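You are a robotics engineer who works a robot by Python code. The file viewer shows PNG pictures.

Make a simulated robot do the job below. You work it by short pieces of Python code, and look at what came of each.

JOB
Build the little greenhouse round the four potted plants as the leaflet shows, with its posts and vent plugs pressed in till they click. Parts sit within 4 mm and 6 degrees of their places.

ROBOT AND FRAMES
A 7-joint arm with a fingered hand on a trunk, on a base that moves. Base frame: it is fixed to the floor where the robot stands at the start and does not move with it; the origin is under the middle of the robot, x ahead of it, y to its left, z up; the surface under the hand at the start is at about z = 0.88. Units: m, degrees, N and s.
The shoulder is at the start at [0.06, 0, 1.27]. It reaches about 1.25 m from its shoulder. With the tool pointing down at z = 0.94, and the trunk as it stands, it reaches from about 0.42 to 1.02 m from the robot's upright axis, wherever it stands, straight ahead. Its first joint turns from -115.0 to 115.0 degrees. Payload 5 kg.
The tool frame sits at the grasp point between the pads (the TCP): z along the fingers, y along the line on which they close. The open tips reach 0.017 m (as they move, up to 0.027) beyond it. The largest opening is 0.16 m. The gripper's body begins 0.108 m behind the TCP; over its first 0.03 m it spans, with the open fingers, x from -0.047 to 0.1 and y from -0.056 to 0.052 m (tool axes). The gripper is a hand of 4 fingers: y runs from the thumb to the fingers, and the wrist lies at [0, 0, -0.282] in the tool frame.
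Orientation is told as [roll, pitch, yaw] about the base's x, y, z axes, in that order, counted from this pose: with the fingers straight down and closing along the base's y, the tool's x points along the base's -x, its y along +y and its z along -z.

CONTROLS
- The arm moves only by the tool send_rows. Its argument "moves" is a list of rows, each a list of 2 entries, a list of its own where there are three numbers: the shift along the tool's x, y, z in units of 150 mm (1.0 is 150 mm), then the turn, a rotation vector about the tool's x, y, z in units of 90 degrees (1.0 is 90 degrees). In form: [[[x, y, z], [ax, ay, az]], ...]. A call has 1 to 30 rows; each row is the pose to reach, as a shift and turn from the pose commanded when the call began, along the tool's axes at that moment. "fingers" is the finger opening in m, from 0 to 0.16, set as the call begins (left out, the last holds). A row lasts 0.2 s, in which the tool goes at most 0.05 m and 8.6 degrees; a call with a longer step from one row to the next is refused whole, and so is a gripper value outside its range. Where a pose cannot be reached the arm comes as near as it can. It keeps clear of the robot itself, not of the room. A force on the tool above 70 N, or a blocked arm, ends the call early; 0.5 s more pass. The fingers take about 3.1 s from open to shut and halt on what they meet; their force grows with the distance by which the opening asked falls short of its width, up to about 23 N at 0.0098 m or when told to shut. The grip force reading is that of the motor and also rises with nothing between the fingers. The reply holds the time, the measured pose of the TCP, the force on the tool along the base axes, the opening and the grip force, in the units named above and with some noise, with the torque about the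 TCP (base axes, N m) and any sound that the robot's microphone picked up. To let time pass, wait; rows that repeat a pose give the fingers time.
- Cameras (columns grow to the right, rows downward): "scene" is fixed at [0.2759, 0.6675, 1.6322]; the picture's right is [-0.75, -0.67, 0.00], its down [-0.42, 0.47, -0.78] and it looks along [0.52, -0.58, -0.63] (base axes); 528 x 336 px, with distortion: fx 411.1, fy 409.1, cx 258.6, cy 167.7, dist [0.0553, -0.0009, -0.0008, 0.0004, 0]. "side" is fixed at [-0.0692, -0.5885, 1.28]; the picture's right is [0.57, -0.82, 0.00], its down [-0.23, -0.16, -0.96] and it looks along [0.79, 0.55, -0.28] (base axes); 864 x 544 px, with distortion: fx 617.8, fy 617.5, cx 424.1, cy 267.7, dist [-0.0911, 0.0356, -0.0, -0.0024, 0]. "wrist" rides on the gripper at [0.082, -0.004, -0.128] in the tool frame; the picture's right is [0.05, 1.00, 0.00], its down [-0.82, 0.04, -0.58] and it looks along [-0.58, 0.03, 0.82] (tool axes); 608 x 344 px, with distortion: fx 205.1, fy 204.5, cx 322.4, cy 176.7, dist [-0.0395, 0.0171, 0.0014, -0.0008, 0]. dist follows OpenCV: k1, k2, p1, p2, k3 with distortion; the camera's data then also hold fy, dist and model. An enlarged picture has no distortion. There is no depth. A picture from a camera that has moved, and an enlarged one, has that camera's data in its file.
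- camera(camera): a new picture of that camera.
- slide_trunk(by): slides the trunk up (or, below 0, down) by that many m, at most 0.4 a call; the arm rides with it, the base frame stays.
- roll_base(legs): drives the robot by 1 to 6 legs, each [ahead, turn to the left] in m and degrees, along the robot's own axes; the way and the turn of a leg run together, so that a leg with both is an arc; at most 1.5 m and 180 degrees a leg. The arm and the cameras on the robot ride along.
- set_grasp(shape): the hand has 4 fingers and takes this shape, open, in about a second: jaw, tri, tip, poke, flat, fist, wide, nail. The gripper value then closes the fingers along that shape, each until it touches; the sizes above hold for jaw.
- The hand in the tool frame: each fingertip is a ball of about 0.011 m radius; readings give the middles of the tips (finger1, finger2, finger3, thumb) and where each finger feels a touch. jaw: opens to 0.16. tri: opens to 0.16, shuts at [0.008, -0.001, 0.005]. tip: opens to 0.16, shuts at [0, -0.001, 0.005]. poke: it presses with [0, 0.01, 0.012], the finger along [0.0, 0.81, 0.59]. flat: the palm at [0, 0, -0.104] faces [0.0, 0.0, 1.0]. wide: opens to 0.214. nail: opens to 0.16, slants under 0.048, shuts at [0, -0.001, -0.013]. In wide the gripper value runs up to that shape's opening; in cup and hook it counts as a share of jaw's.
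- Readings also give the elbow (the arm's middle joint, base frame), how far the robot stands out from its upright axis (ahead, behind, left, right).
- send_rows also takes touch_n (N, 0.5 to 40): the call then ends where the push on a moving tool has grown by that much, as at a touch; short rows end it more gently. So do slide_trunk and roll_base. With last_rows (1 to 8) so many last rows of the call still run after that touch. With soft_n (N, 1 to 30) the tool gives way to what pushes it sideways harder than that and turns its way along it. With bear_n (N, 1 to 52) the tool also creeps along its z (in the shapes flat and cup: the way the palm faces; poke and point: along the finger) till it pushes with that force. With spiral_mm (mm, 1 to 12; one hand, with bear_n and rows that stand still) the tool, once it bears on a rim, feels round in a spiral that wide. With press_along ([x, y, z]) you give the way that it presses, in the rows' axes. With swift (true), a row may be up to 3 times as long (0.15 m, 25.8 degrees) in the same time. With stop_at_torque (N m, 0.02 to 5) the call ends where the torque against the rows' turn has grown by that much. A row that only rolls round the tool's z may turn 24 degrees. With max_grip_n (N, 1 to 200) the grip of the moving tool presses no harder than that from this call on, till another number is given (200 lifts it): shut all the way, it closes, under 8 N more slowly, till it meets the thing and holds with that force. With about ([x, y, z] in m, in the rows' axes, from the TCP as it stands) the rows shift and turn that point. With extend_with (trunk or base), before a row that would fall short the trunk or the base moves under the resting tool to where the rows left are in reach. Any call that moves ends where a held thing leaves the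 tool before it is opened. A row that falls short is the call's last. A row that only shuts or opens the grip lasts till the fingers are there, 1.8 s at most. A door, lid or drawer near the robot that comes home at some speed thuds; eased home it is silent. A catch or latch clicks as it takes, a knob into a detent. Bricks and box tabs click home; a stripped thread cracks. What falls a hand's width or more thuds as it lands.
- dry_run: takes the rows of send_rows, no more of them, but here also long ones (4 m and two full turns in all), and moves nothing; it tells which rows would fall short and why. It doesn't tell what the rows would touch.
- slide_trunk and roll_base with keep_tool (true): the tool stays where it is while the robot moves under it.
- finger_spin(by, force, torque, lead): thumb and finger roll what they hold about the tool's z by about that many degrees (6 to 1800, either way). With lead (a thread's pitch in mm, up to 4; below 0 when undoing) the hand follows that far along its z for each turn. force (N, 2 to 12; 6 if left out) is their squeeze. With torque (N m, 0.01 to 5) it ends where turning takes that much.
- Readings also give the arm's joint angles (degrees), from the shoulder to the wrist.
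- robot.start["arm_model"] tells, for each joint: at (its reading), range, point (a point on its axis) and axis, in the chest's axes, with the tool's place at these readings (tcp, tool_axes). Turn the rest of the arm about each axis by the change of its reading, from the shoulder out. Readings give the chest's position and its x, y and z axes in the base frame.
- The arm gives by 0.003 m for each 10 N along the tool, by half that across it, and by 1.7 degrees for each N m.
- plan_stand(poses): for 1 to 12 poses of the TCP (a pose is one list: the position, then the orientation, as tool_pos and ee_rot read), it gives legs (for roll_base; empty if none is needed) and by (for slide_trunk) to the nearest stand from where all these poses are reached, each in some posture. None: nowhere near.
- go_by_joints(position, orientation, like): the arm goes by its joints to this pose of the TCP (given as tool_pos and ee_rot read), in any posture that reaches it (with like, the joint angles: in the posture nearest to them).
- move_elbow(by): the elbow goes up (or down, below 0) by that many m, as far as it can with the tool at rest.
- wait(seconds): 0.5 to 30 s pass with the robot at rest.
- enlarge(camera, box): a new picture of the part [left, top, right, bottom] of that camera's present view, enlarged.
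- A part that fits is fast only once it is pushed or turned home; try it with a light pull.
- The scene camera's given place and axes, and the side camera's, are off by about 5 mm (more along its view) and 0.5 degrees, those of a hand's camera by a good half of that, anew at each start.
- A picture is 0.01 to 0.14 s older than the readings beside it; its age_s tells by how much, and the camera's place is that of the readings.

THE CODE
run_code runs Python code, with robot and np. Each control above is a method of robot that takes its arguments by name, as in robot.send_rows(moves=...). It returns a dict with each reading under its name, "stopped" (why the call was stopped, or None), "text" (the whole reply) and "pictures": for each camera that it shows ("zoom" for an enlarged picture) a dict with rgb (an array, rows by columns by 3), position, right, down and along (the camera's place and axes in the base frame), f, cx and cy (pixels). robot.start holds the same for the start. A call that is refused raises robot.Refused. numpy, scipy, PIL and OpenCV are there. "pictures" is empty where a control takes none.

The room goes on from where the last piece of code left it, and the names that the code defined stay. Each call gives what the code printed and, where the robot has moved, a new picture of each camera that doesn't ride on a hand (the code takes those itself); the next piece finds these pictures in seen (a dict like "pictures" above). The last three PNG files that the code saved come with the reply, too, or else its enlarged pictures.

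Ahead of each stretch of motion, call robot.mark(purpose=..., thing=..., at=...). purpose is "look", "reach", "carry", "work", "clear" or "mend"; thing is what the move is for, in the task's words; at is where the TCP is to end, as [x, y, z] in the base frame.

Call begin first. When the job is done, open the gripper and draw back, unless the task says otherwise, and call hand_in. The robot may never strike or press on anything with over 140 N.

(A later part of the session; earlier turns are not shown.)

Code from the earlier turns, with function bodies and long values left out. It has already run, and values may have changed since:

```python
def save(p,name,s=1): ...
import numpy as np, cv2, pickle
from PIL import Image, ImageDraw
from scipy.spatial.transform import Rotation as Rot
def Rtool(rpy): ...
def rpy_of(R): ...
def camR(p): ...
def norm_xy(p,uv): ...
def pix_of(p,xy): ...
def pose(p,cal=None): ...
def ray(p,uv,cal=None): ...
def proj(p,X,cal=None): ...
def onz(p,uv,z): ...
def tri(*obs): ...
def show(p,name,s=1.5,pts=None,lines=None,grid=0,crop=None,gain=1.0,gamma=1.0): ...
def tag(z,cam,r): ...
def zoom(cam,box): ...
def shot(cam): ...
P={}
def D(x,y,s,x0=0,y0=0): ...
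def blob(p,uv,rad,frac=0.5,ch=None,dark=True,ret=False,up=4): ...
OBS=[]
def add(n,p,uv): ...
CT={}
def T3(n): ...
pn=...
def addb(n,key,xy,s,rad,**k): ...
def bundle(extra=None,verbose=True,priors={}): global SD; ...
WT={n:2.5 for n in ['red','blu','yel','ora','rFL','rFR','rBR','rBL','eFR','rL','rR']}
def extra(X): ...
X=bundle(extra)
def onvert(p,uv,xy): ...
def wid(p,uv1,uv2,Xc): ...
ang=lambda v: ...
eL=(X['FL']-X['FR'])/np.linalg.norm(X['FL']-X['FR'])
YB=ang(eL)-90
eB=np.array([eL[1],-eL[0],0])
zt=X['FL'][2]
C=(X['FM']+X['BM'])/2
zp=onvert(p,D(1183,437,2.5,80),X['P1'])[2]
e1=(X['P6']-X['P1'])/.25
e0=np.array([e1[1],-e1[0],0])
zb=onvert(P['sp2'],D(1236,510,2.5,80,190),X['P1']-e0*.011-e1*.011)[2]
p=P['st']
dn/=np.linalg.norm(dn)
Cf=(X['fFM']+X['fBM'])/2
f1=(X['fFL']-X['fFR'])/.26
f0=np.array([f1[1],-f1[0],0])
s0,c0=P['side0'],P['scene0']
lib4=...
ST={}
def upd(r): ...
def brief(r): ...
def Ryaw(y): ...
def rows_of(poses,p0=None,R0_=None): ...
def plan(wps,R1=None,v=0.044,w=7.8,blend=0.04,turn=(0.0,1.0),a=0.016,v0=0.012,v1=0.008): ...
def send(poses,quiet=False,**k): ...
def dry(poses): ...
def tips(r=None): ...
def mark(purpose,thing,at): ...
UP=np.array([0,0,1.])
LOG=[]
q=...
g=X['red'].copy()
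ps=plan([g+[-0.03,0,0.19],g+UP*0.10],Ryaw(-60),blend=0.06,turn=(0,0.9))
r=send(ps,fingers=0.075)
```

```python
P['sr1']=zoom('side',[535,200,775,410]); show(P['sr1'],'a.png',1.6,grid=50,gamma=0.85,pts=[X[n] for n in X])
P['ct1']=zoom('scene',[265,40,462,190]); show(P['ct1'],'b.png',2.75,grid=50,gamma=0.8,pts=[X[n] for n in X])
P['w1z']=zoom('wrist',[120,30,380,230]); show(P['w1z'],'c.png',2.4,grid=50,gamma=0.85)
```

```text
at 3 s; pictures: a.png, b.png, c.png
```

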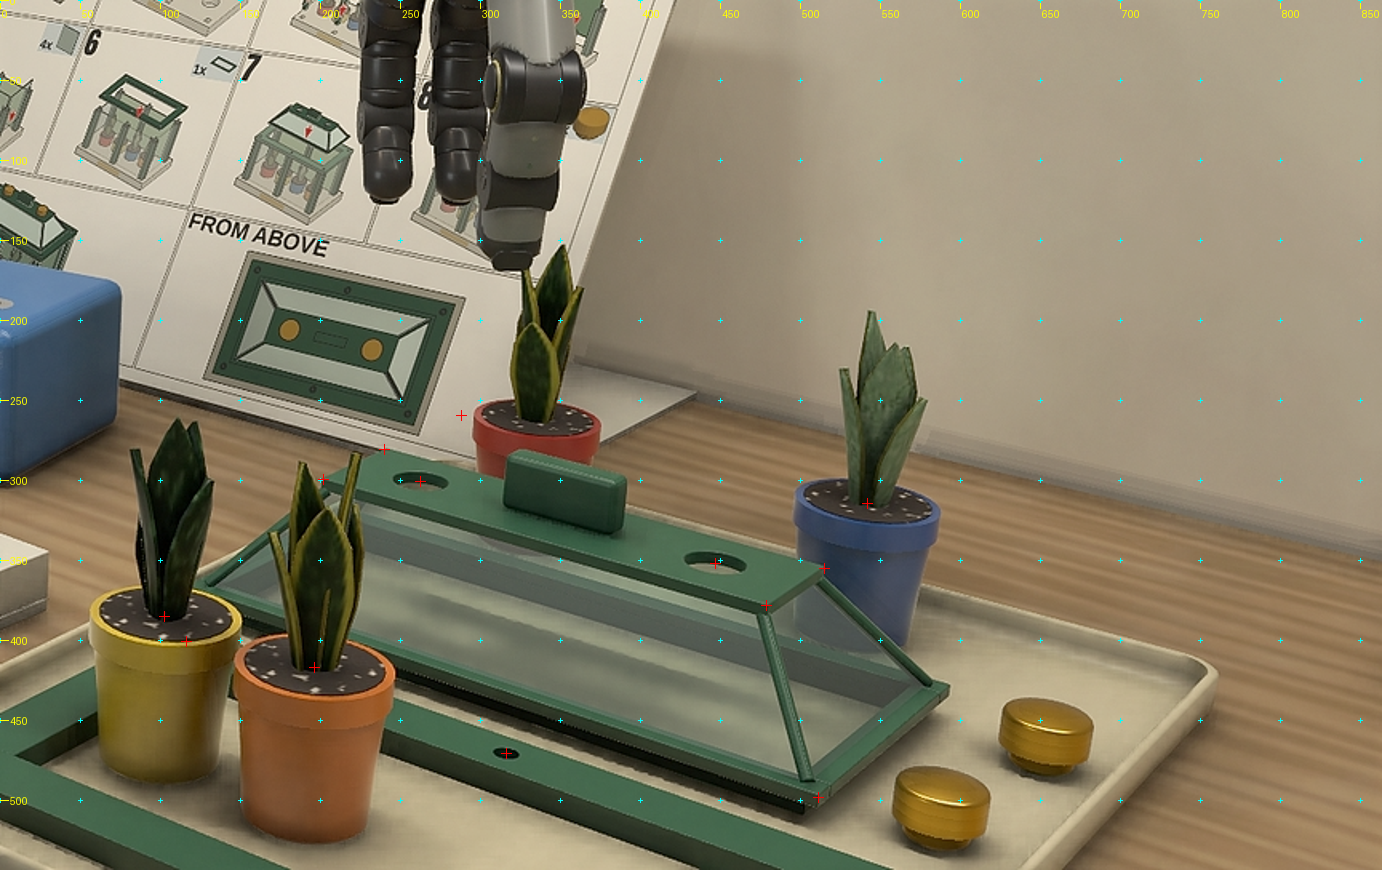

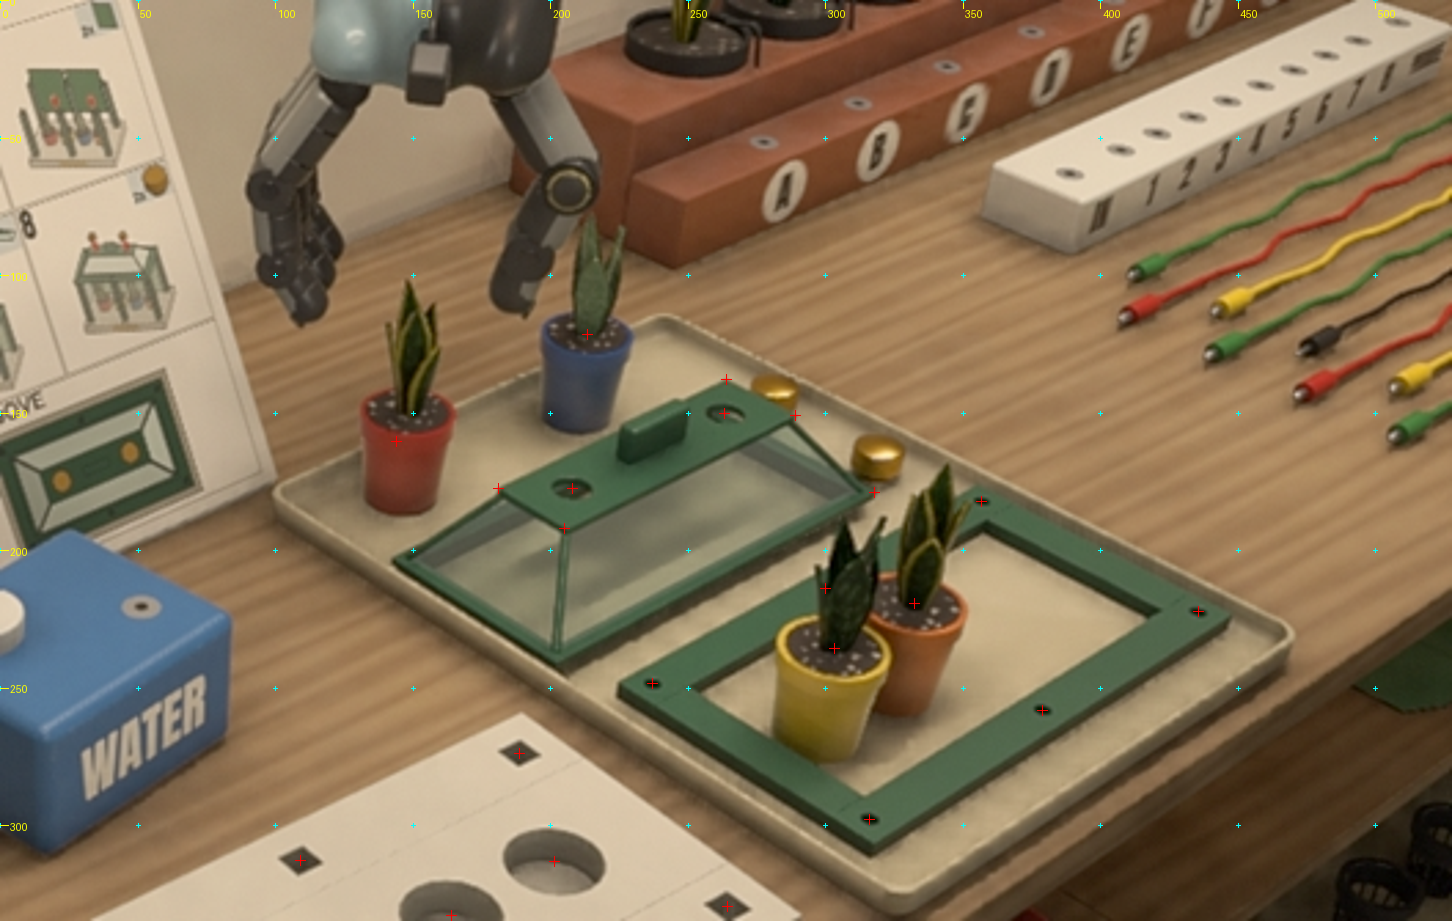

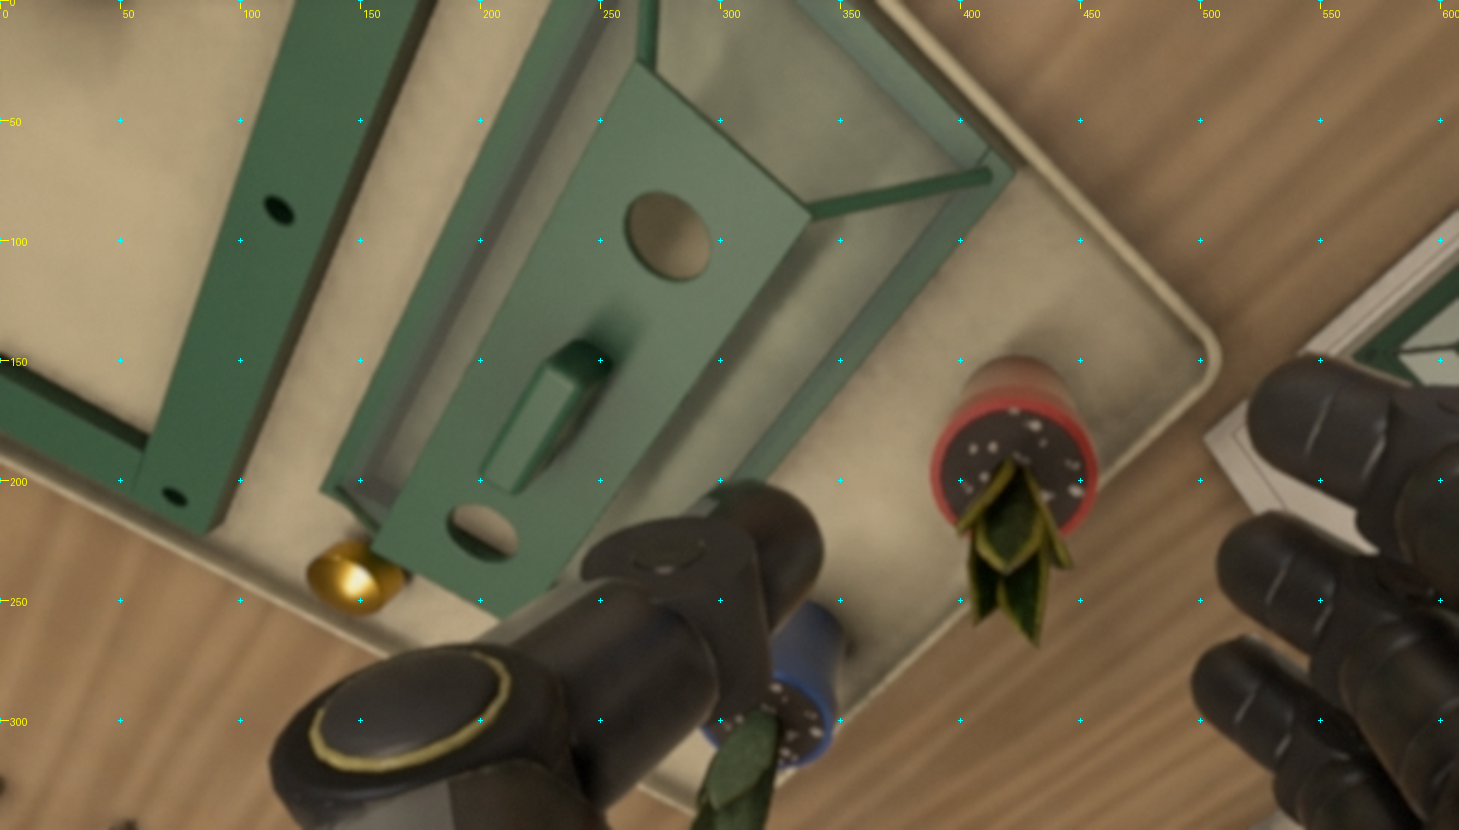

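```python
OBS[:]=[o for o in OBS if o[0]!='red']
add('red',P['sr1'],D(537,418,1.6)); add('red',P['ct1'],D(409,411,2.75)); add('red',P['w1z'],D(1014,475,2.4))
addb('fBM','w1z',(279,210),2.4,(10,10),ch=[0,1,0]); addb('fBR','w1z',(175,497),2.4,(8,7),ch=[0,1,0])
for n,xy in {'rL':(667,236),'rR':(482,532),'rFL':(637,58),'rBL':(811,214),'rFR':(372,550),'eBL':(1015,172),'eFR':(319,491)}.items(): add(n,P['w1z'],D(*xy,2.4))
WT['eBL']=2.5
X=bundle(extra)
for n in ['red','H1','FL','FR','rL','rR','eBL','eFR','P1','P6','G2l']: print(n,X[n],SD[n].round(1))
# hand geometry from the scene picture
def intool(p,uv,x,r=None):
    r=r or ST['r']; R=Rtool(r['ee_rot']); o,d=ray(p,uv); o=R.T@(o-r['tool_pos']); d=R.T@d[0]; return o+d*(x-o[0])/d[0]
for nm,xy,x in [('thumb knuckle',(570,189),0.016),('thumb dip',(532,262),0.014),('f1 knuckle',(264,189),0.043),('f1 dip',(274,270),0.042)]:
    print(nm,intool(P['ct1'],D(*xy,2.75),x))
```

```text
side [ 2.2586  0.0758 -0.0925] [-0.0535 -0.2396  0.0238] sd [1.7 1.8 2.5]
scene [0.0552 0.8308 4.2631] [-0.3453 -0.0206  0.0106] sd [2.2 1.8 4. ]
wrist [ 0.6873  0.2367 -1.3303] [ 0.0201 -0.1602  0.059 ] sd [1.  1.2 1.8]
rms 0.4655854738934582 [('rFL', 'scene', array([1.1, 3. ]))]
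red [ 0.9211 -0.3057  0.939 ] [1.1 1.1 1.9]
H1 [0.7204 0.0855 0.9049] [1.3 1.7 1.9]
FL [0.6661 0.1386 0.905 ] [1.4 1.8 1.9]
FR [ 0.609  -0.1142  0.9049] [1.2 1.2 1.9]
rL [ 0.8125 -0.2952  0.9429] [1.  1.  1.9]
rR [ 0.7928 -0.4092  0.9426] [0.9 0.9 1.9]
eBL [ 0.8802 -0.2416  0.8968] [1.1 1.3 2.2]
eFR [ 0.7253 -0.4633  0.8972] [1.  0.9 2. ]
P1 [0.6769 0.2141 1.0654] [1.5 2.  1.8]
P6 [0.7206 0.4597 1.0655] [1.9 2.7 1.8]
G2l [1.0227 0.4121 1.0337] [2.  2.8 1.9]
thumb knuckle [ 0.016  -0.071  -0.0578]
thumb dip [ 0.014  -0.0575 -0.0175]
f1 knuckle [ 0.043   0.07   -0.0569]
f1 dip [ 0.042   0.0635 -0.0149]
at 3 s; pictures: none, as the robot has not moved
```

```python
g=X['red'].copy(); g[2]=0.937
mark('reach','red potted plant',g)
r=send(plan([g+UP*0.07,g],blend=0.025,v=0.03))
def grip(w,n=1,**k): return send([(ST['p'],ST['R'])]*n,fingers=w,**k)
r=grip(0.045)
P['w2']=shot('wrist'); show(P['w2'],'a.png',2.3,gamma=0.8)
z=zoom('scene',[270,60,370,150]); show(z,'b.png',2,gamma=0.8)
```

```text
4.7 | [0.922, -0.3053, 0.9375] | [0.0, 0.0, -59.9] | [0.4, -0.3, 0.2] | [-0.03, 0.0, -0.03] | 0.075 | 0.2 | stop: None
    fingertips: [[0.0302, 0.0479, 0.0056], [-0.0003, 0.0474, 0.0061], [-0.0308, 0.0477, 0.0059], [-0.0002, -0.0499, 0.0037]]
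    joints allow a turn about the tool's z of: [240.0, -140.0]
6.2 | [0.9211, -0.3038, 0.9381] | [0.0, -0.1, -59.9] | [-1.1, -0.2, 1.6] | [-0.06, 0.0, 0.01] | 0.0436 | 6.1 | stop: None
    mean force: [-0.26, -0.41, 0.13]
    fingertips: [[0.0297, 0.0283, 0.0045], [-0.0004, 0.0376, 0.0071], [-0.0301, 0.0281, 0.0047], [0.0, -0.0316, 0.003]]
    touch: [-, [0.0012, 0.0297, 0.0058], -, [-0.0009, -0.0207, 0.0037]]
    joints allow a turn about the tool's z of: [240.0, -140.0]
at 6 s; pictures: scene, side, a.png, b.png
```

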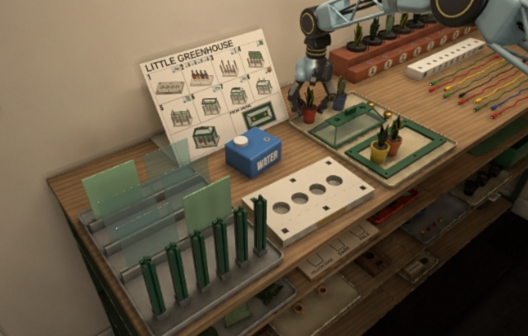

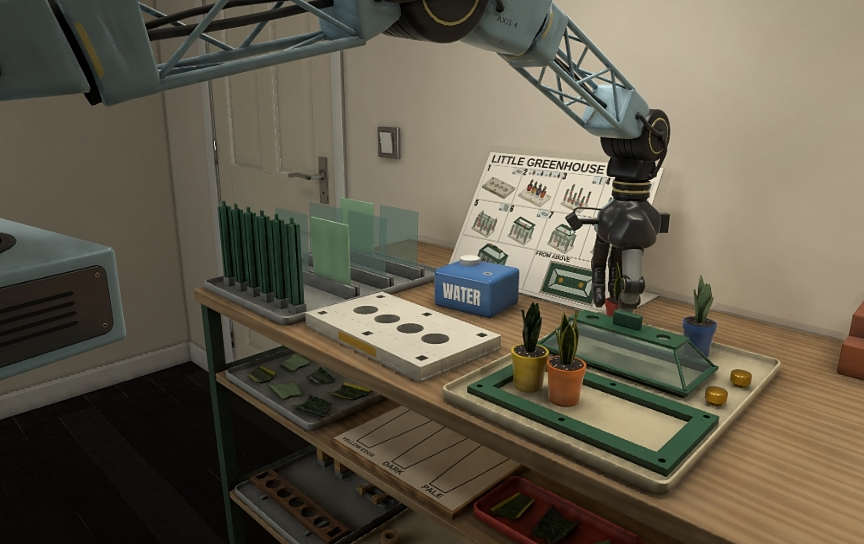

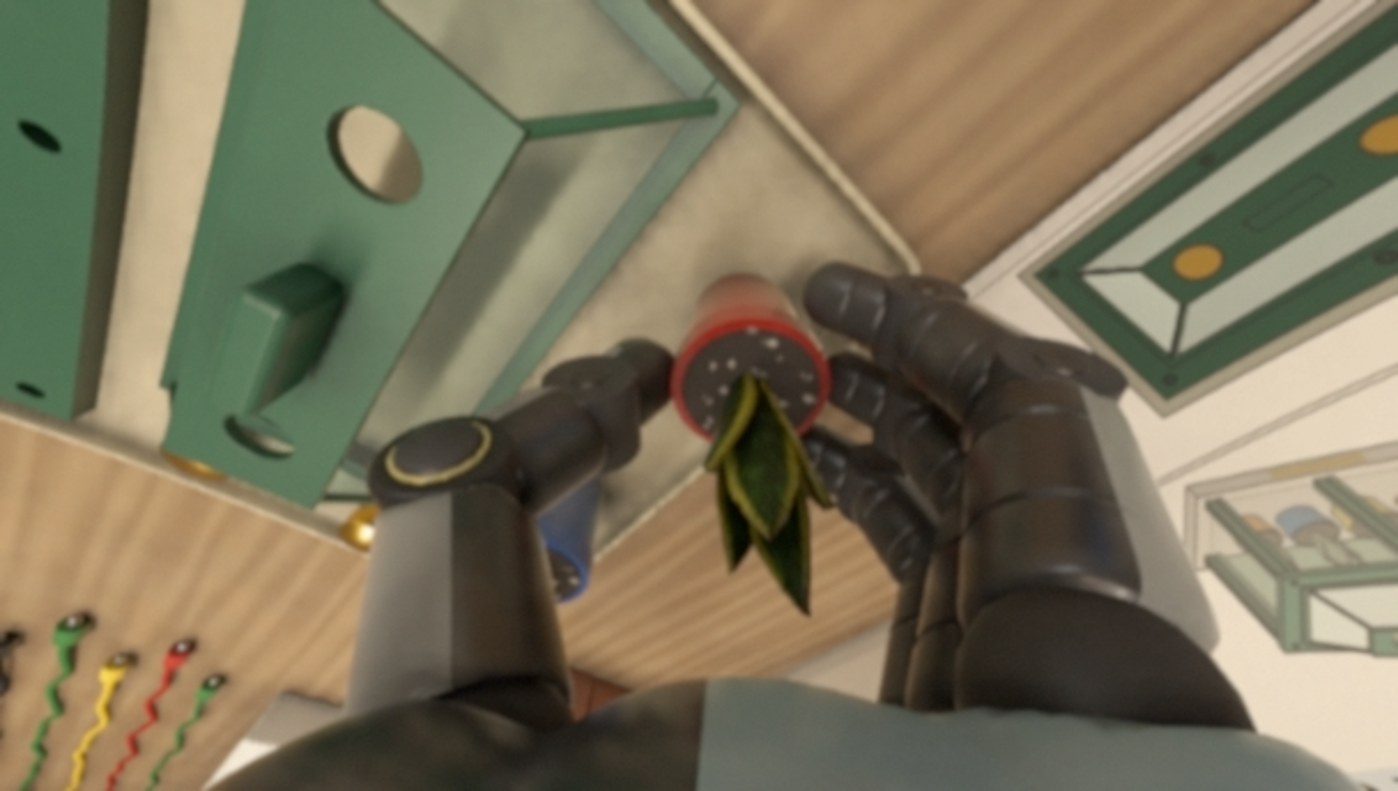

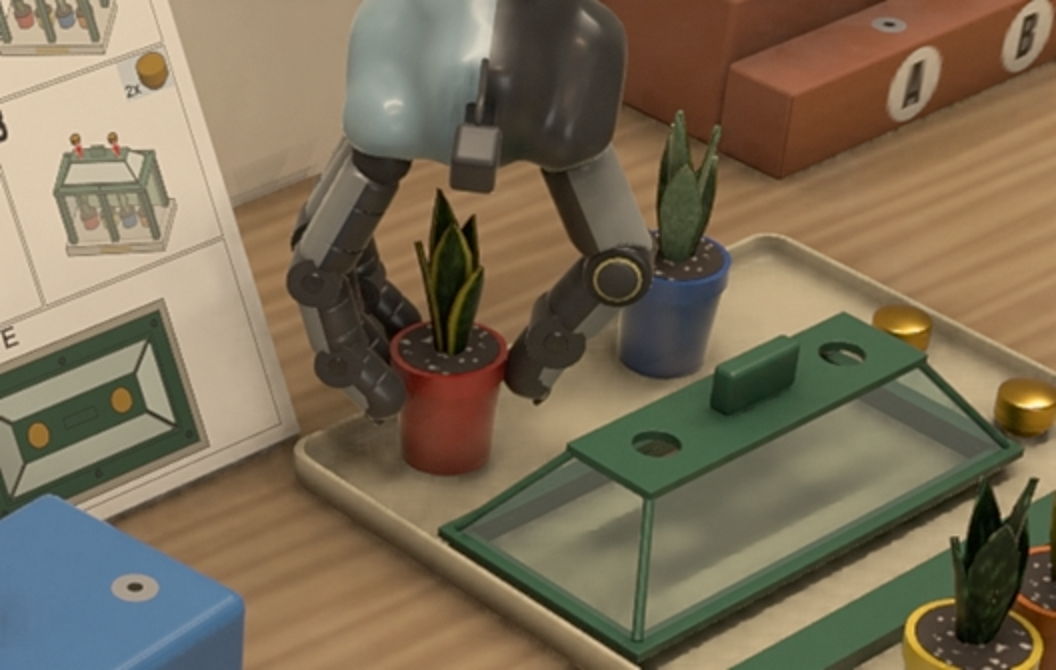

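```python
print(np.array([shot('wrist')['position'] for i in range(5)]))
def cam_tool(p):  # tool pose from the wrist picture's data
    Rt=p['R']@WC_R.T; return p['position']-Rt@WC_p,Rt
Rt=Rtool(robot.start['ee_rot']); WC_R=Rt.T@P['w0']['R']; WC_p=Rt.T@(P['w0']['position']-robot.start['tool_pos']); print(WC_p,WC_R)
print(cam_tool(P['w1'])[0],cam_tool(P['w2'])[0])
RB=Ryaw(YB-90)
off=np.array([0,0.0045,0])
t=X['H1']-RB@off; t[2]=0.937
mark('carry','red potted plant',t)
g=ST['p'].copy()
ps=plan([g+UP*0.105,t+UP*0.105,t+UP*0.028],RB,blend=[0.05,0.05],turn=(0.15,0.85)); print(len(ps))
r=send(ps)
print(np.array([cam_tool(shot('wrist'))[0] for i in range(3)]))
P['s2']=zoom('side',[295,235,511,371]); P['c2']=zoom('scene',[238,140,386,240]); P['w3']=zoom('wrist',[200,20,450,220])
def circ(c,r,z=None,n=24):
    a=np.linspace(0,2*np.pi,n+1); c=np.array(c,float); 
    if z is not None: c[2]=z
    return c+r*np.c_[np.cos(a),np.sin(a),0*a]
Ls=[circ(X['H1'],.0205,.886+.028),circ(X['H1'],.0255,.939+.028)]
show(P['s2'],'a.png',1.5,lines=Ls); show(P['c2'],'b.png',2.5,lines=Ls); show(P['w3'],'c.png',2.2,lines=Ls,pts=[X[n] for n in X])
```

```text
[[ 0.8772 -0.2359  1.0645]
 [ 0.8772 -0.2359  1.0645]
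 [ 0.8772 -0.2359  1.0645]
 [ 0.8772 -0.2359  1.0645]
 [ 0.8772 -0.2359  1.0645]]
[ 0.0806 -0.0043 -0.1267] [[ 0.052  -0.8161 -0.5755]
 [ 0.9986  0.0418  0.0311]
 [-0.0013 -0.5764  0.8172]]
[ 0.9085 -0.2782  1.0374] [ 0.9216 -0.3037  0.938 ]
16
10.1 | [0.7166, 0.0854, 0.9635] | [-0.2, 0.2, -102.6] | [0.4, 0.0, -0.3] | [-0.04, 0.01, 0.01] | 0.0456 | 1.7 | stop: None
    fingertips: [[0.0299, 0.0319, 0.0066], [0.0006, 0.0347, 0.0067], [-0.0296, 0.032, 0.0056], [-0.0002, -0.036, 0.0037]]
    touch: [-, [0.0009, 0.0263, 0.0058], -, [-0.0021, -0.0247, 0.0042]]
    joints allow a turn about the tool's z of: [200.0, -240.0]
[[0.7176 0.0863 0.9647]
 [0.7176 0.0863 0.9647]
 [0.7176 0.0863 0.9647]]
at 10 s; pictures: scene, side, a.png, b.png, c.png
```

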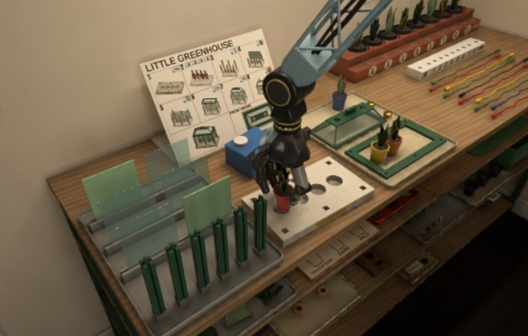

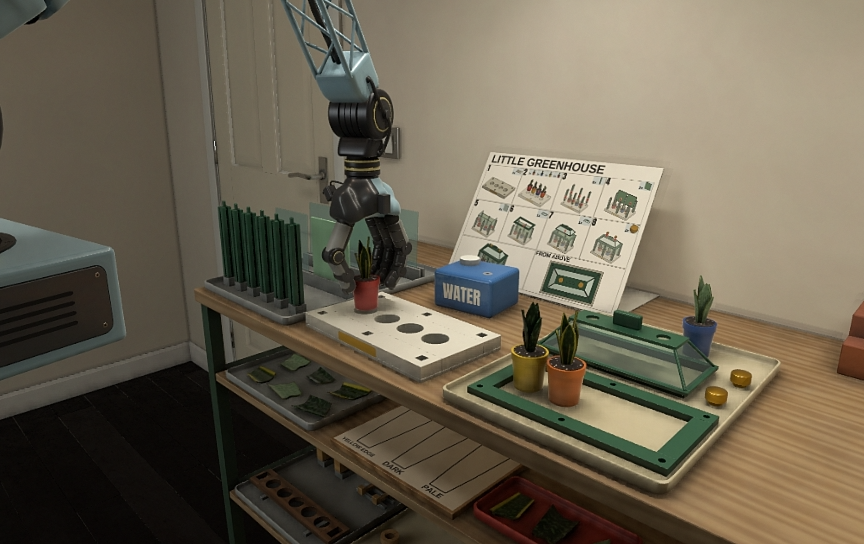

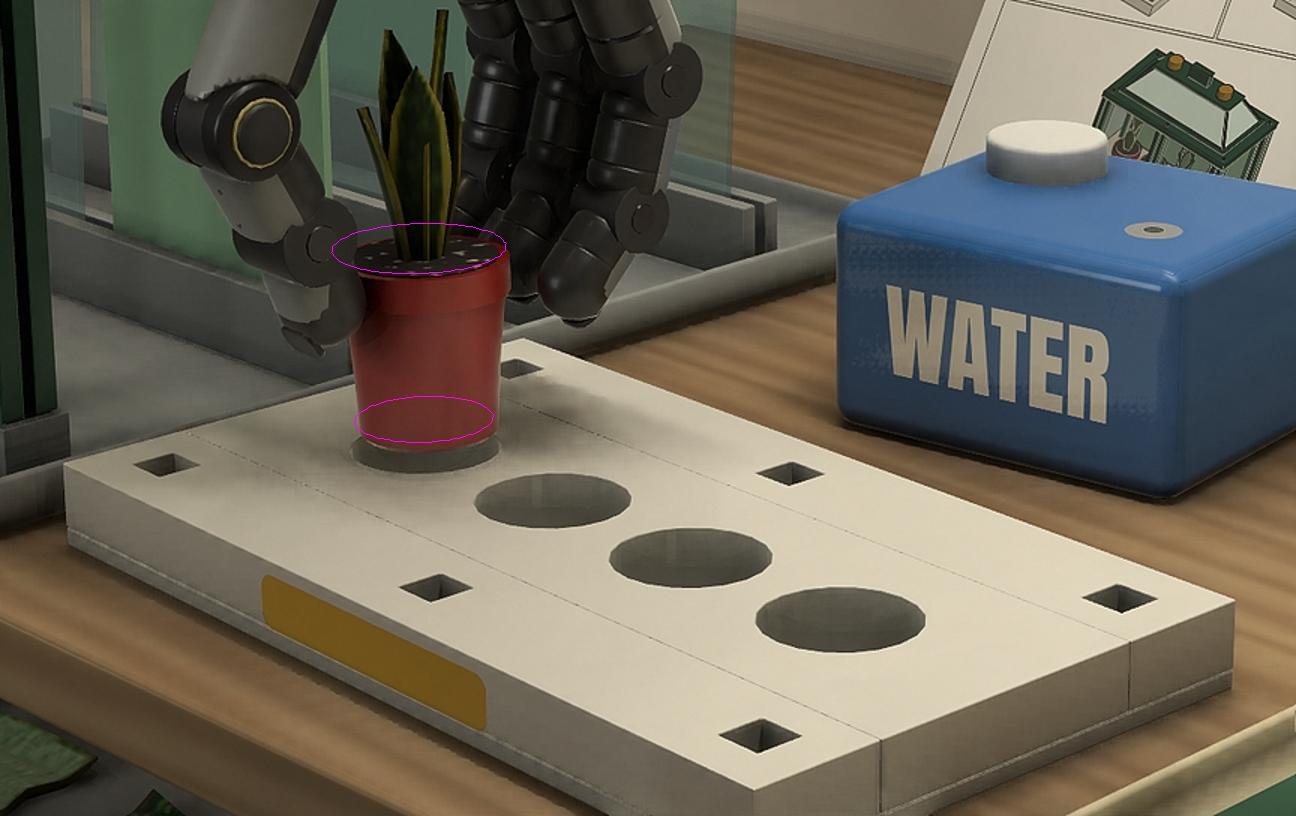

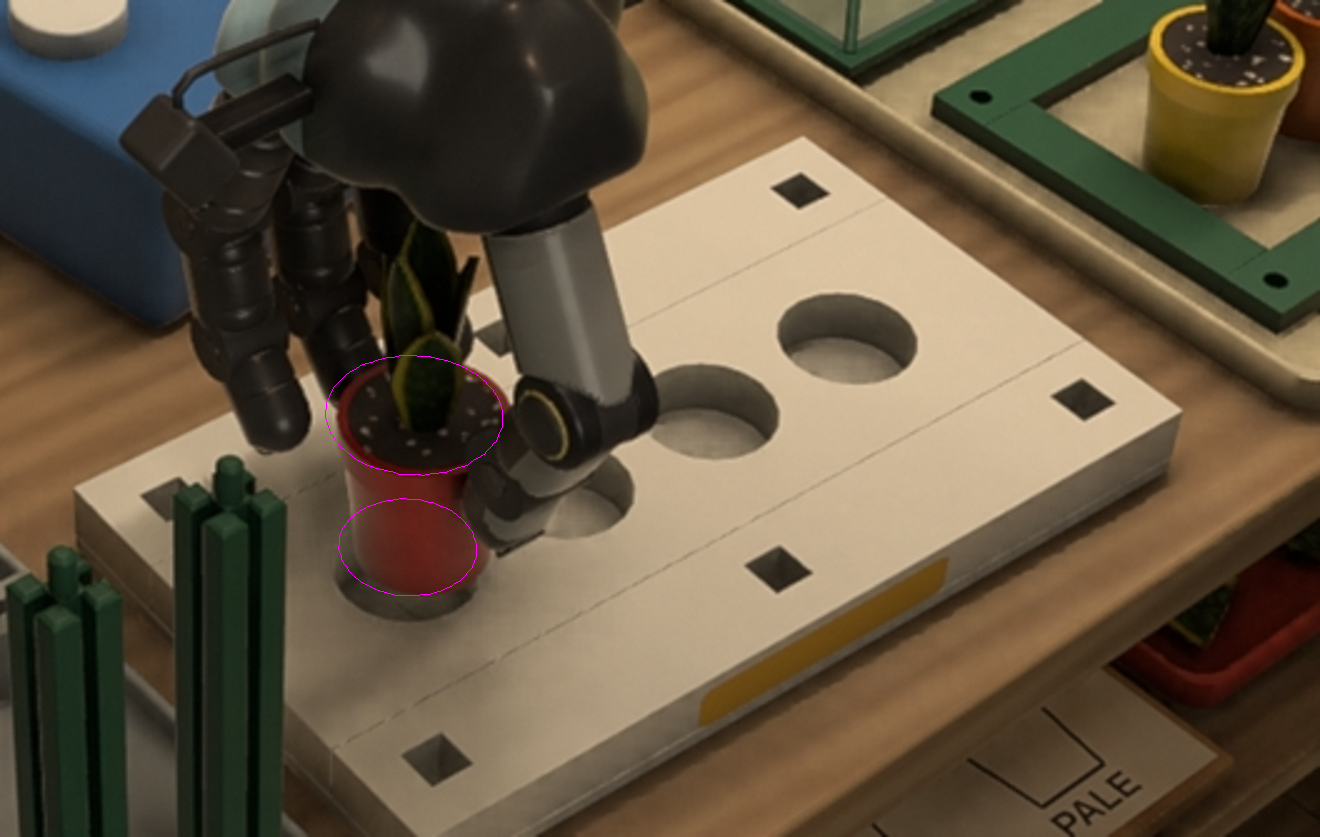

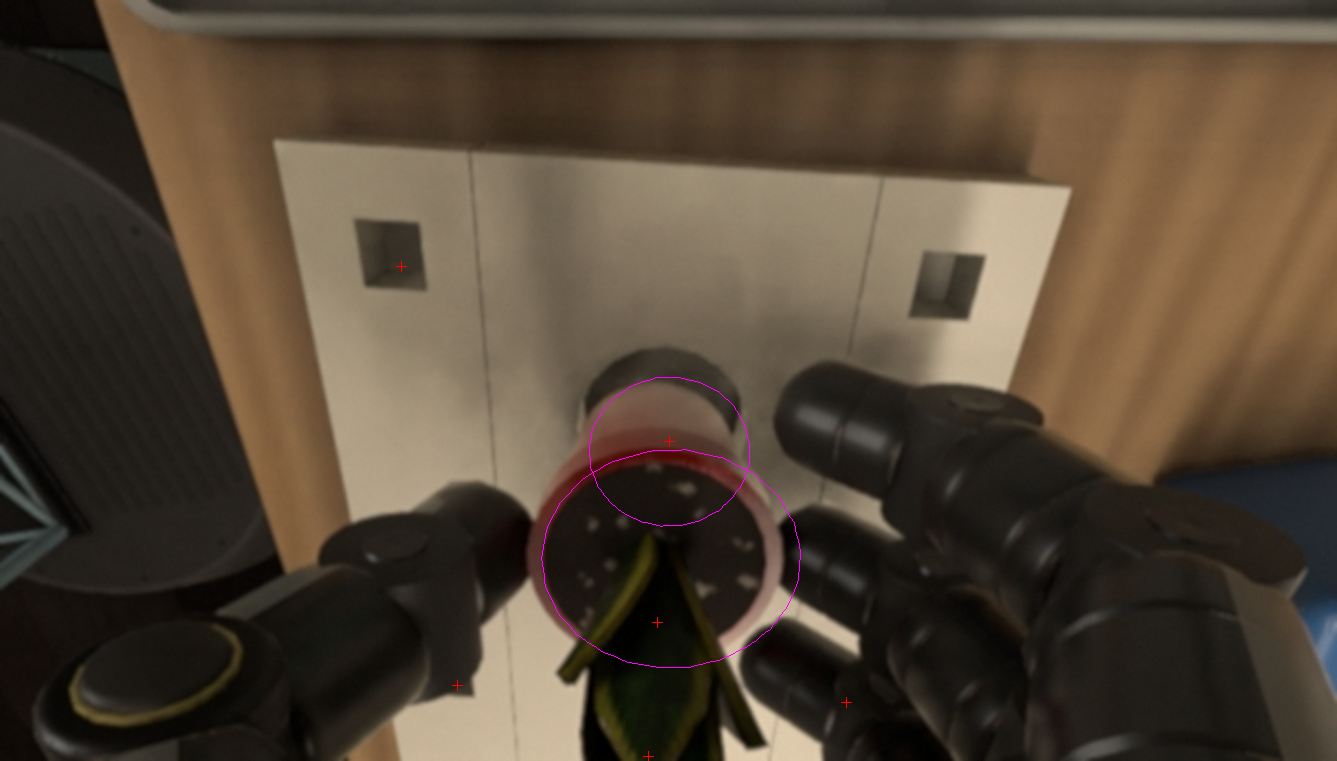

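```python
WC_p=np.array([0.082,-0.004,-0.128])
def sync():
    w=shot('wrist'); ST['p'],ST['R']=cam_tool(w); ST['w']=w; return w
PAIRS=[]
def send(poses,quiet=False,**k):
    assert len(poses)<=30,len(poses)
    r=upd(robot.send_rows(moves=rows_of(poses),**k)); w=sync()
    PAIRS.append((np.array(r['tool_pos']),Rtool(r['ee_rot']),w['position'],w['R']))
    LOG.append({k_:v for k_,v in r.items() if k_!='pictures'})
    if not quiet: brief(r); print('    at',ST['p'],rpy_of(ST['R']).round(2),'err mm',((ST['p']-poses[-1][0])*1000).round(2))
    return r
def brief(r):
    keys=['t','tool_pos','ee_rot','ft_force','moment','grip_width','grasp_force']
    print(' | '.join(f"{r.get(k)}" for k in keys),'| stop:',r['stopped'])
    known=('t:','tool_pos','ee_rot','ft_force','moment','grip_width','grasp_force','shape','joint angles','elbow','trunk travel','robot x','stands out','chest','joints allow')
    for l in r['text'].split('\n'):
        if not l.startswith(known): print('   ',l)
def quadc(q):
    q=[np.r_[a,1] for a in q]; c=np.cross(np.cross(q[0],q[2]),np.cross(q[1],q[3])); return c[:2]/c[2]
add('FL',P['w3'],D(*quadc([(354,218),(420,222),(427,291),(364,287)]),2.2)); add('BL',P['w3'],D(*quadc([(923,250),(986,254),(969,320),(908,317)]),2.2))
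def extra(X):
    r=[]
    for grp,sg in ((['FL','FM','FR','BL','BM','BR','H1','H2','H3','H4'],1e-4),(['fFL','fFM','fFR','fBR','fBL','fBM'],1e-4),([f'P{i}' for i in range(1,7)],1e-4),([n+s for n in pn for s in 'lr'],2e-4),(['red','blu','yel','ora'],2e-4)):
        z=np.array([X[n][2] for n in grp if n in X]); r+=list((z-z.mean())/sg)
    dd=lambda a,b:np.linalg.norm(X[a]-X[b])
    L=0.130
    for a,b in (('FL','FM'),('FM','FR'),('BL','BM'),('FL','BL'),('BM','BR'),('FM','BM'),('FR','BR'),('fFL','fFM'),('fFM','fFR'),('fFR','fBR'),('fFL','fBL')): r.append((dd(a,b)-L)/1.5e-4)
    r.append((dd('FM','BR')-dd('FR','BM'))/1e-4); r.append((dd('FM','BL')-dd('FL','BM'))/1e-4)
    return r
Xo=X; X=bundle(extra)
for n in ['H1','FL','BL','FR','rL','P1','P6','yel']: print(n,X[n],(X[n]-Xo[n])*1000 if n in Xo else '',SD[n].round(1))
sync(); print(ST['p'])
b,e=tri((P['s2'],D(428.5,427,1.5)),(P['c2'],D(419,546,2.5))); print(b,e,(b-X['H1'])*1000, 'in tool',ST['R'].T@(b-ST['p']))
rim,e=tri((P['s2'],D(424,253,1.5)),(P['c2'],D(425,416,2.5)),(P['w3'],D(656,558,2.2))); print(rim,e,'in tool',ST['R'].T@(rim-ST['p']))
```

```text
side [ 1.3301  0.0454 -1.9813] [-0.0556 -0.2793  0.0147] sd [1.5 1.8 0.9]
scene [-1.1409  2.1312  0.005 ] [-0.3485 -0.0551 -0.0158] sd [1.5 1.6 1.6]
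wrist [ 2.0347  0.1347 -2.0179] [ 0.0235 -0.1364  0.0692] sd [0.6 1.1 1.5]
rms 0.4547248936704129 [('rFL', 'scene', array([1. , 2.9]))]
H1 [0.7203 0.0879 0.9043] [-0.0362  2.4278 -0.6619] [0.6 0.6 1.8]
FL [0.6658 0.1412 0.9043] [-0.2678  2.5518 -0.6571] [0.6 0.5 1.8]
BL [0.7926 0.1127 0.9043]  [0.6 0.5 1.8]
FR [ 0.6088 -0.1125  0.9043] [-0.2235  1.7349 -0.6634] [0.5 0.6 1.8]
rL [ 0.8131 -0.294   0.9423] [ 0.5878  1.2538 -0.5593] [0.7 0.6 1.9]
P1 [0.6767 0.2169 1.0653] [-0.2659  2.7891 -0.1496] [0.7 0.6 1.8]
P6 [0.7202 0.4633 1.0653] [-0.3033  3.5919 -0.1498] [1.  0.7 1.8]
yel [ 0.6492 -0.2649  0.9383] [ 0.0021  1.2788 -0.5647] [0.8 0.7 1.8]
[0.717  0.085  0.9635]
[0.7186 0.0847 0.9121] [0.19, 0.19] [-1.7781 -3.2433  7.8832] in tool [-0.      0.002   0.0513]
[0.719  0.0859 0.9651] [0.89, 0.87, 1.24] in tool [ 0.0013  0.0018 -0.0016]
at 10 s; pictures: none, as the robot has not moved
```

```python
p0=ST['p'].copy(); d=np.r_[(X['H1']-b)[:2],0]
mark('carry','red potted plant',p0+d-UP*0.026)
ps=[(p0+d*f-UP*z/1000,RB) for f,z in [(.6,1),(1,3),(1,6),(1,10),(1,14),(1,18),(1,21),(1,23),(1,24.5),(1,25.5),(1,26.5),(1,27.5)]]
r=send(ps,touch_n=2.5)
Ls=[circ(X['H1'],.0255,.939)]
z=zoom('side',[320,235,464,325]); show(z,'a.png',1.3,lines=Ls); z=zoom('scene',[238,160,326,225]); show(z,'b.png',2,lines=Ls)
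```

```text
12.8 | [0.7197, 0.088, 0.9382] | [0.5, 0.2, -103.0] | [-0.1, -0.5, 1.3] | [-0.01, 0.04, -0.01] | 0.0456 | 2.2 | stop: None
    fingertips: [[0.0299, 0.0319, 0.0066], [-0.0002, 0.0352, 0.0061], [-0.0296, 0.032, 0.0056], [-0.0002, -0.036, 0.0037]]
    touch: [-, [0.0003, 0.0258, 0.0064], -, [-0.0007, -0.025, 0.0034]]
    at [0.7191 0.0866 0.9375] [   0.36    0.09 -103.04] err mm [ 0.36 -1.63  1.55]
at 13 s; pictures: scene, side, a.png, b.png
```

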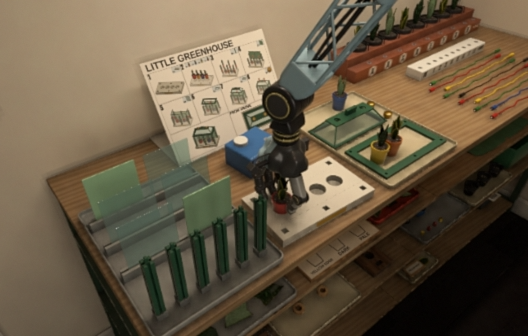

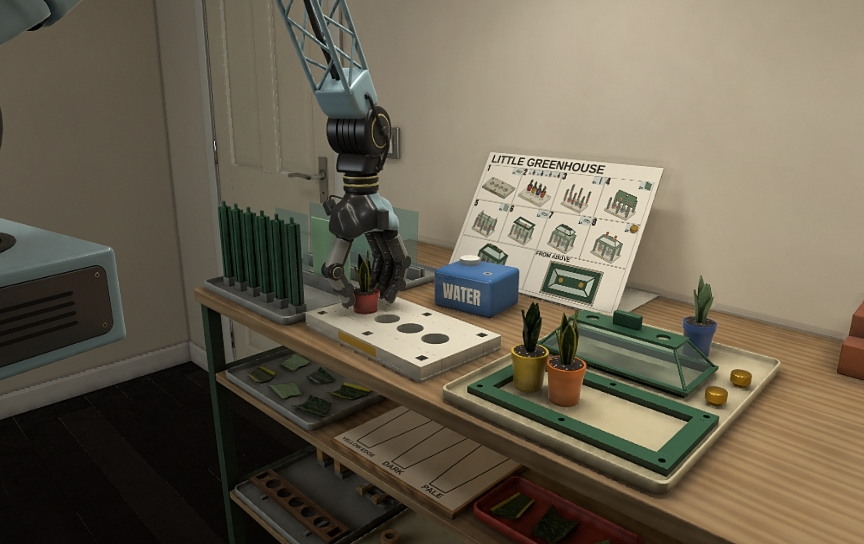

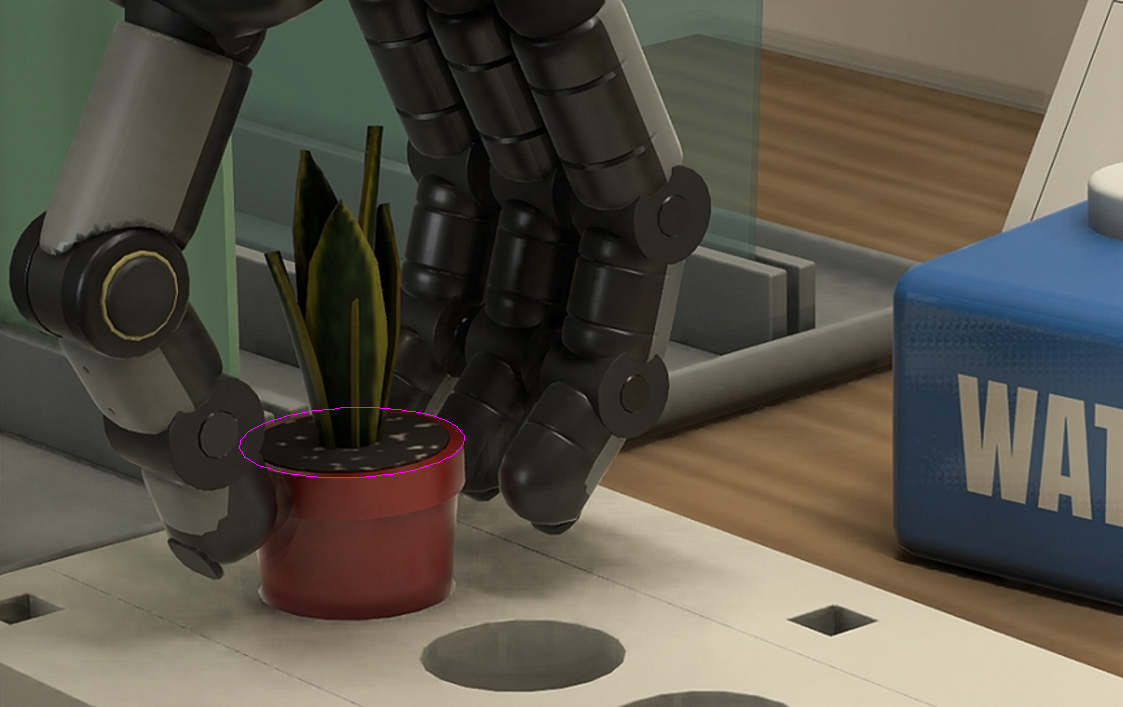

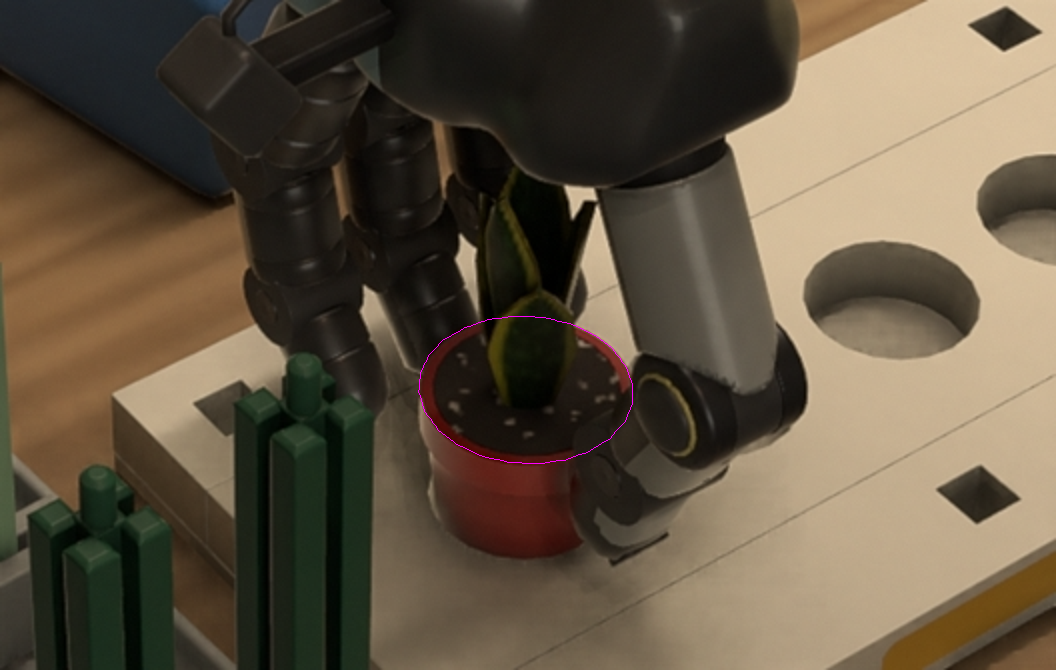

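```python
FULL={'side':P['side0'],'scene':P['scene0']}
def zoomat(cam,Xc,half=None):
    base=FULL[cam] if cam!='wrist' else ST['w']
    H,W=base['rgb'].shape[:2]; u,v=proj(base,Xc)[0]; hw=half or W/12; hh=hw*H/W
    u=np.clip(u,hw,W-hw); v=np.clip(v,hh,H-hh)
    return zoom(cam,[round(u-hw),round(v-hh),round(u+hw),round(v+hh)])
SN={}
def snap(n,Xc): SN[n]=(np.array(Xc),{c:zoomat(c,Xc) for c in ('side','scene')})
def moved(n,rad=0.028):
    Xc,old=SN[n]; out={}
    for c,a in old.items():
        b_=zoomat(c,Xc); u,v=proj(a,Xc)[0].round().astype(int); dist=np.linalg.norm(Xc-a['position']); h=int(rad/dist*a['f'])
        x0,y0=max(u-h,0),max(v-h,0)
        m=cv2.matchTemplate(b_['rgb'],a['rgb'][y0:v+h,x0:u+h],cv2.TM_CCOEFF_NORMED); _,mx,_,loc=cv2.minMaxLoc(m)
        out[c]=(round((loc[0]-x0)*dist/a['f']*1000,1),round((loc[1]-y0)*dist/a['f']*1000,1),round(mx,2))
    print('moved',n,out); return max(max(abs(o[0]),abs(o[1])) for o in out.values())
def montage(ps,name,h=420,**k):
    ims=[]
    for p in ps:
        show(p,'/tmp/t.png',h/p['rgb'].shape[0],**k); ims.append(Image.open('/tmp/t.png').copy())
    im=Image.new('RGB',(sum(i.width for i in ims),h)); x=0
    for i in ims: im.paste(i,(x,0)); x+=i.width
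    im.save(name)
for n in ('yel','ora','blu'): snap(n,X[n]-UP*0.025)
snap('plate',X['FR']); 
def release(w,up,thing,R=None):
    p0=ST['p'].copy(); mark('clear',thing,p0+up)
    return send([(p0,ST['R'])]+plan([p0+up],R,v0=0.008,v1=0.015),fingers=w)
r=release(0.075,UP*0.105,'red potted plant')
g=X['yel'].copy(); g[2]=0.937; RT=Ryaw(-100)
mark('reach','yellow potted plant',g)
r=send(plan([(ST['p']+g)/2*[1,1,0]+UP*1.065,g+UP*0.10],RT,blend=0.2))
moved('yel'); moved('ora')
montage([zoomat('side',X['yel']+UP*.03,110),zoomat('wrist',X['yel'],170)],'a.png',lines=[circ(X['yel'],.0255),circ(X['ora'],.0255)],pts=[X[n] for n in X])
```

```text
15.8 | [0.7183, 0.0883, 1.0426] | [0.5, 0.2, -103.0] | [-0.1, -0.3, -0.9] | [0.01, -0.02, 0.0] | 0.0747 | 0.0 | stop: None
    fingertips: [[0.0295, 0.0474, 0.0063], [-0.0008, 0.0478, 0.0073], [-0.0309, 0.0478, 0.0062], [0.0001, -0.0501, 0.004]]
    at [0.7199 0.087  1.0422] [   0.43    0.24 -103.01] err mm [ 0.78  0.39 -0.31]
18.5 | [0.6487, -0.2633, 1.0375] | [-0.1, -0.1, -100.1] | [-0.4, 0.1, -0.5] | [-0.01, -0.01, 0.0] | 0.0747 | 0.1 | stop: None
    fingertips: [[0.0295, 0.0474, 0.0063], [-0.0008, 0.0478, 0.0073], [-0.0309, 0.0478, 0.0062], [0.0001, -0.0501, 0.004]]
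    at [ 0.6486 -0.2649  1.0378] [ -0.18  -0.19 -99.99] err mm [-0.62  0.01  0.76]
moved yel {'side': (np.float64(0.0), np.float64(0.0), 0.97), 'scene': (np.float64(0.0), np.float64(0.0), 0.97)}
moved ora {'side': (np.float64(0.0), np.float64(0.0), 0.97), 'scene': (np.float64(0.0), np.float64(0.0), 0.97)}
at 19 s; pictures: scene, side, t.png, a.png
```

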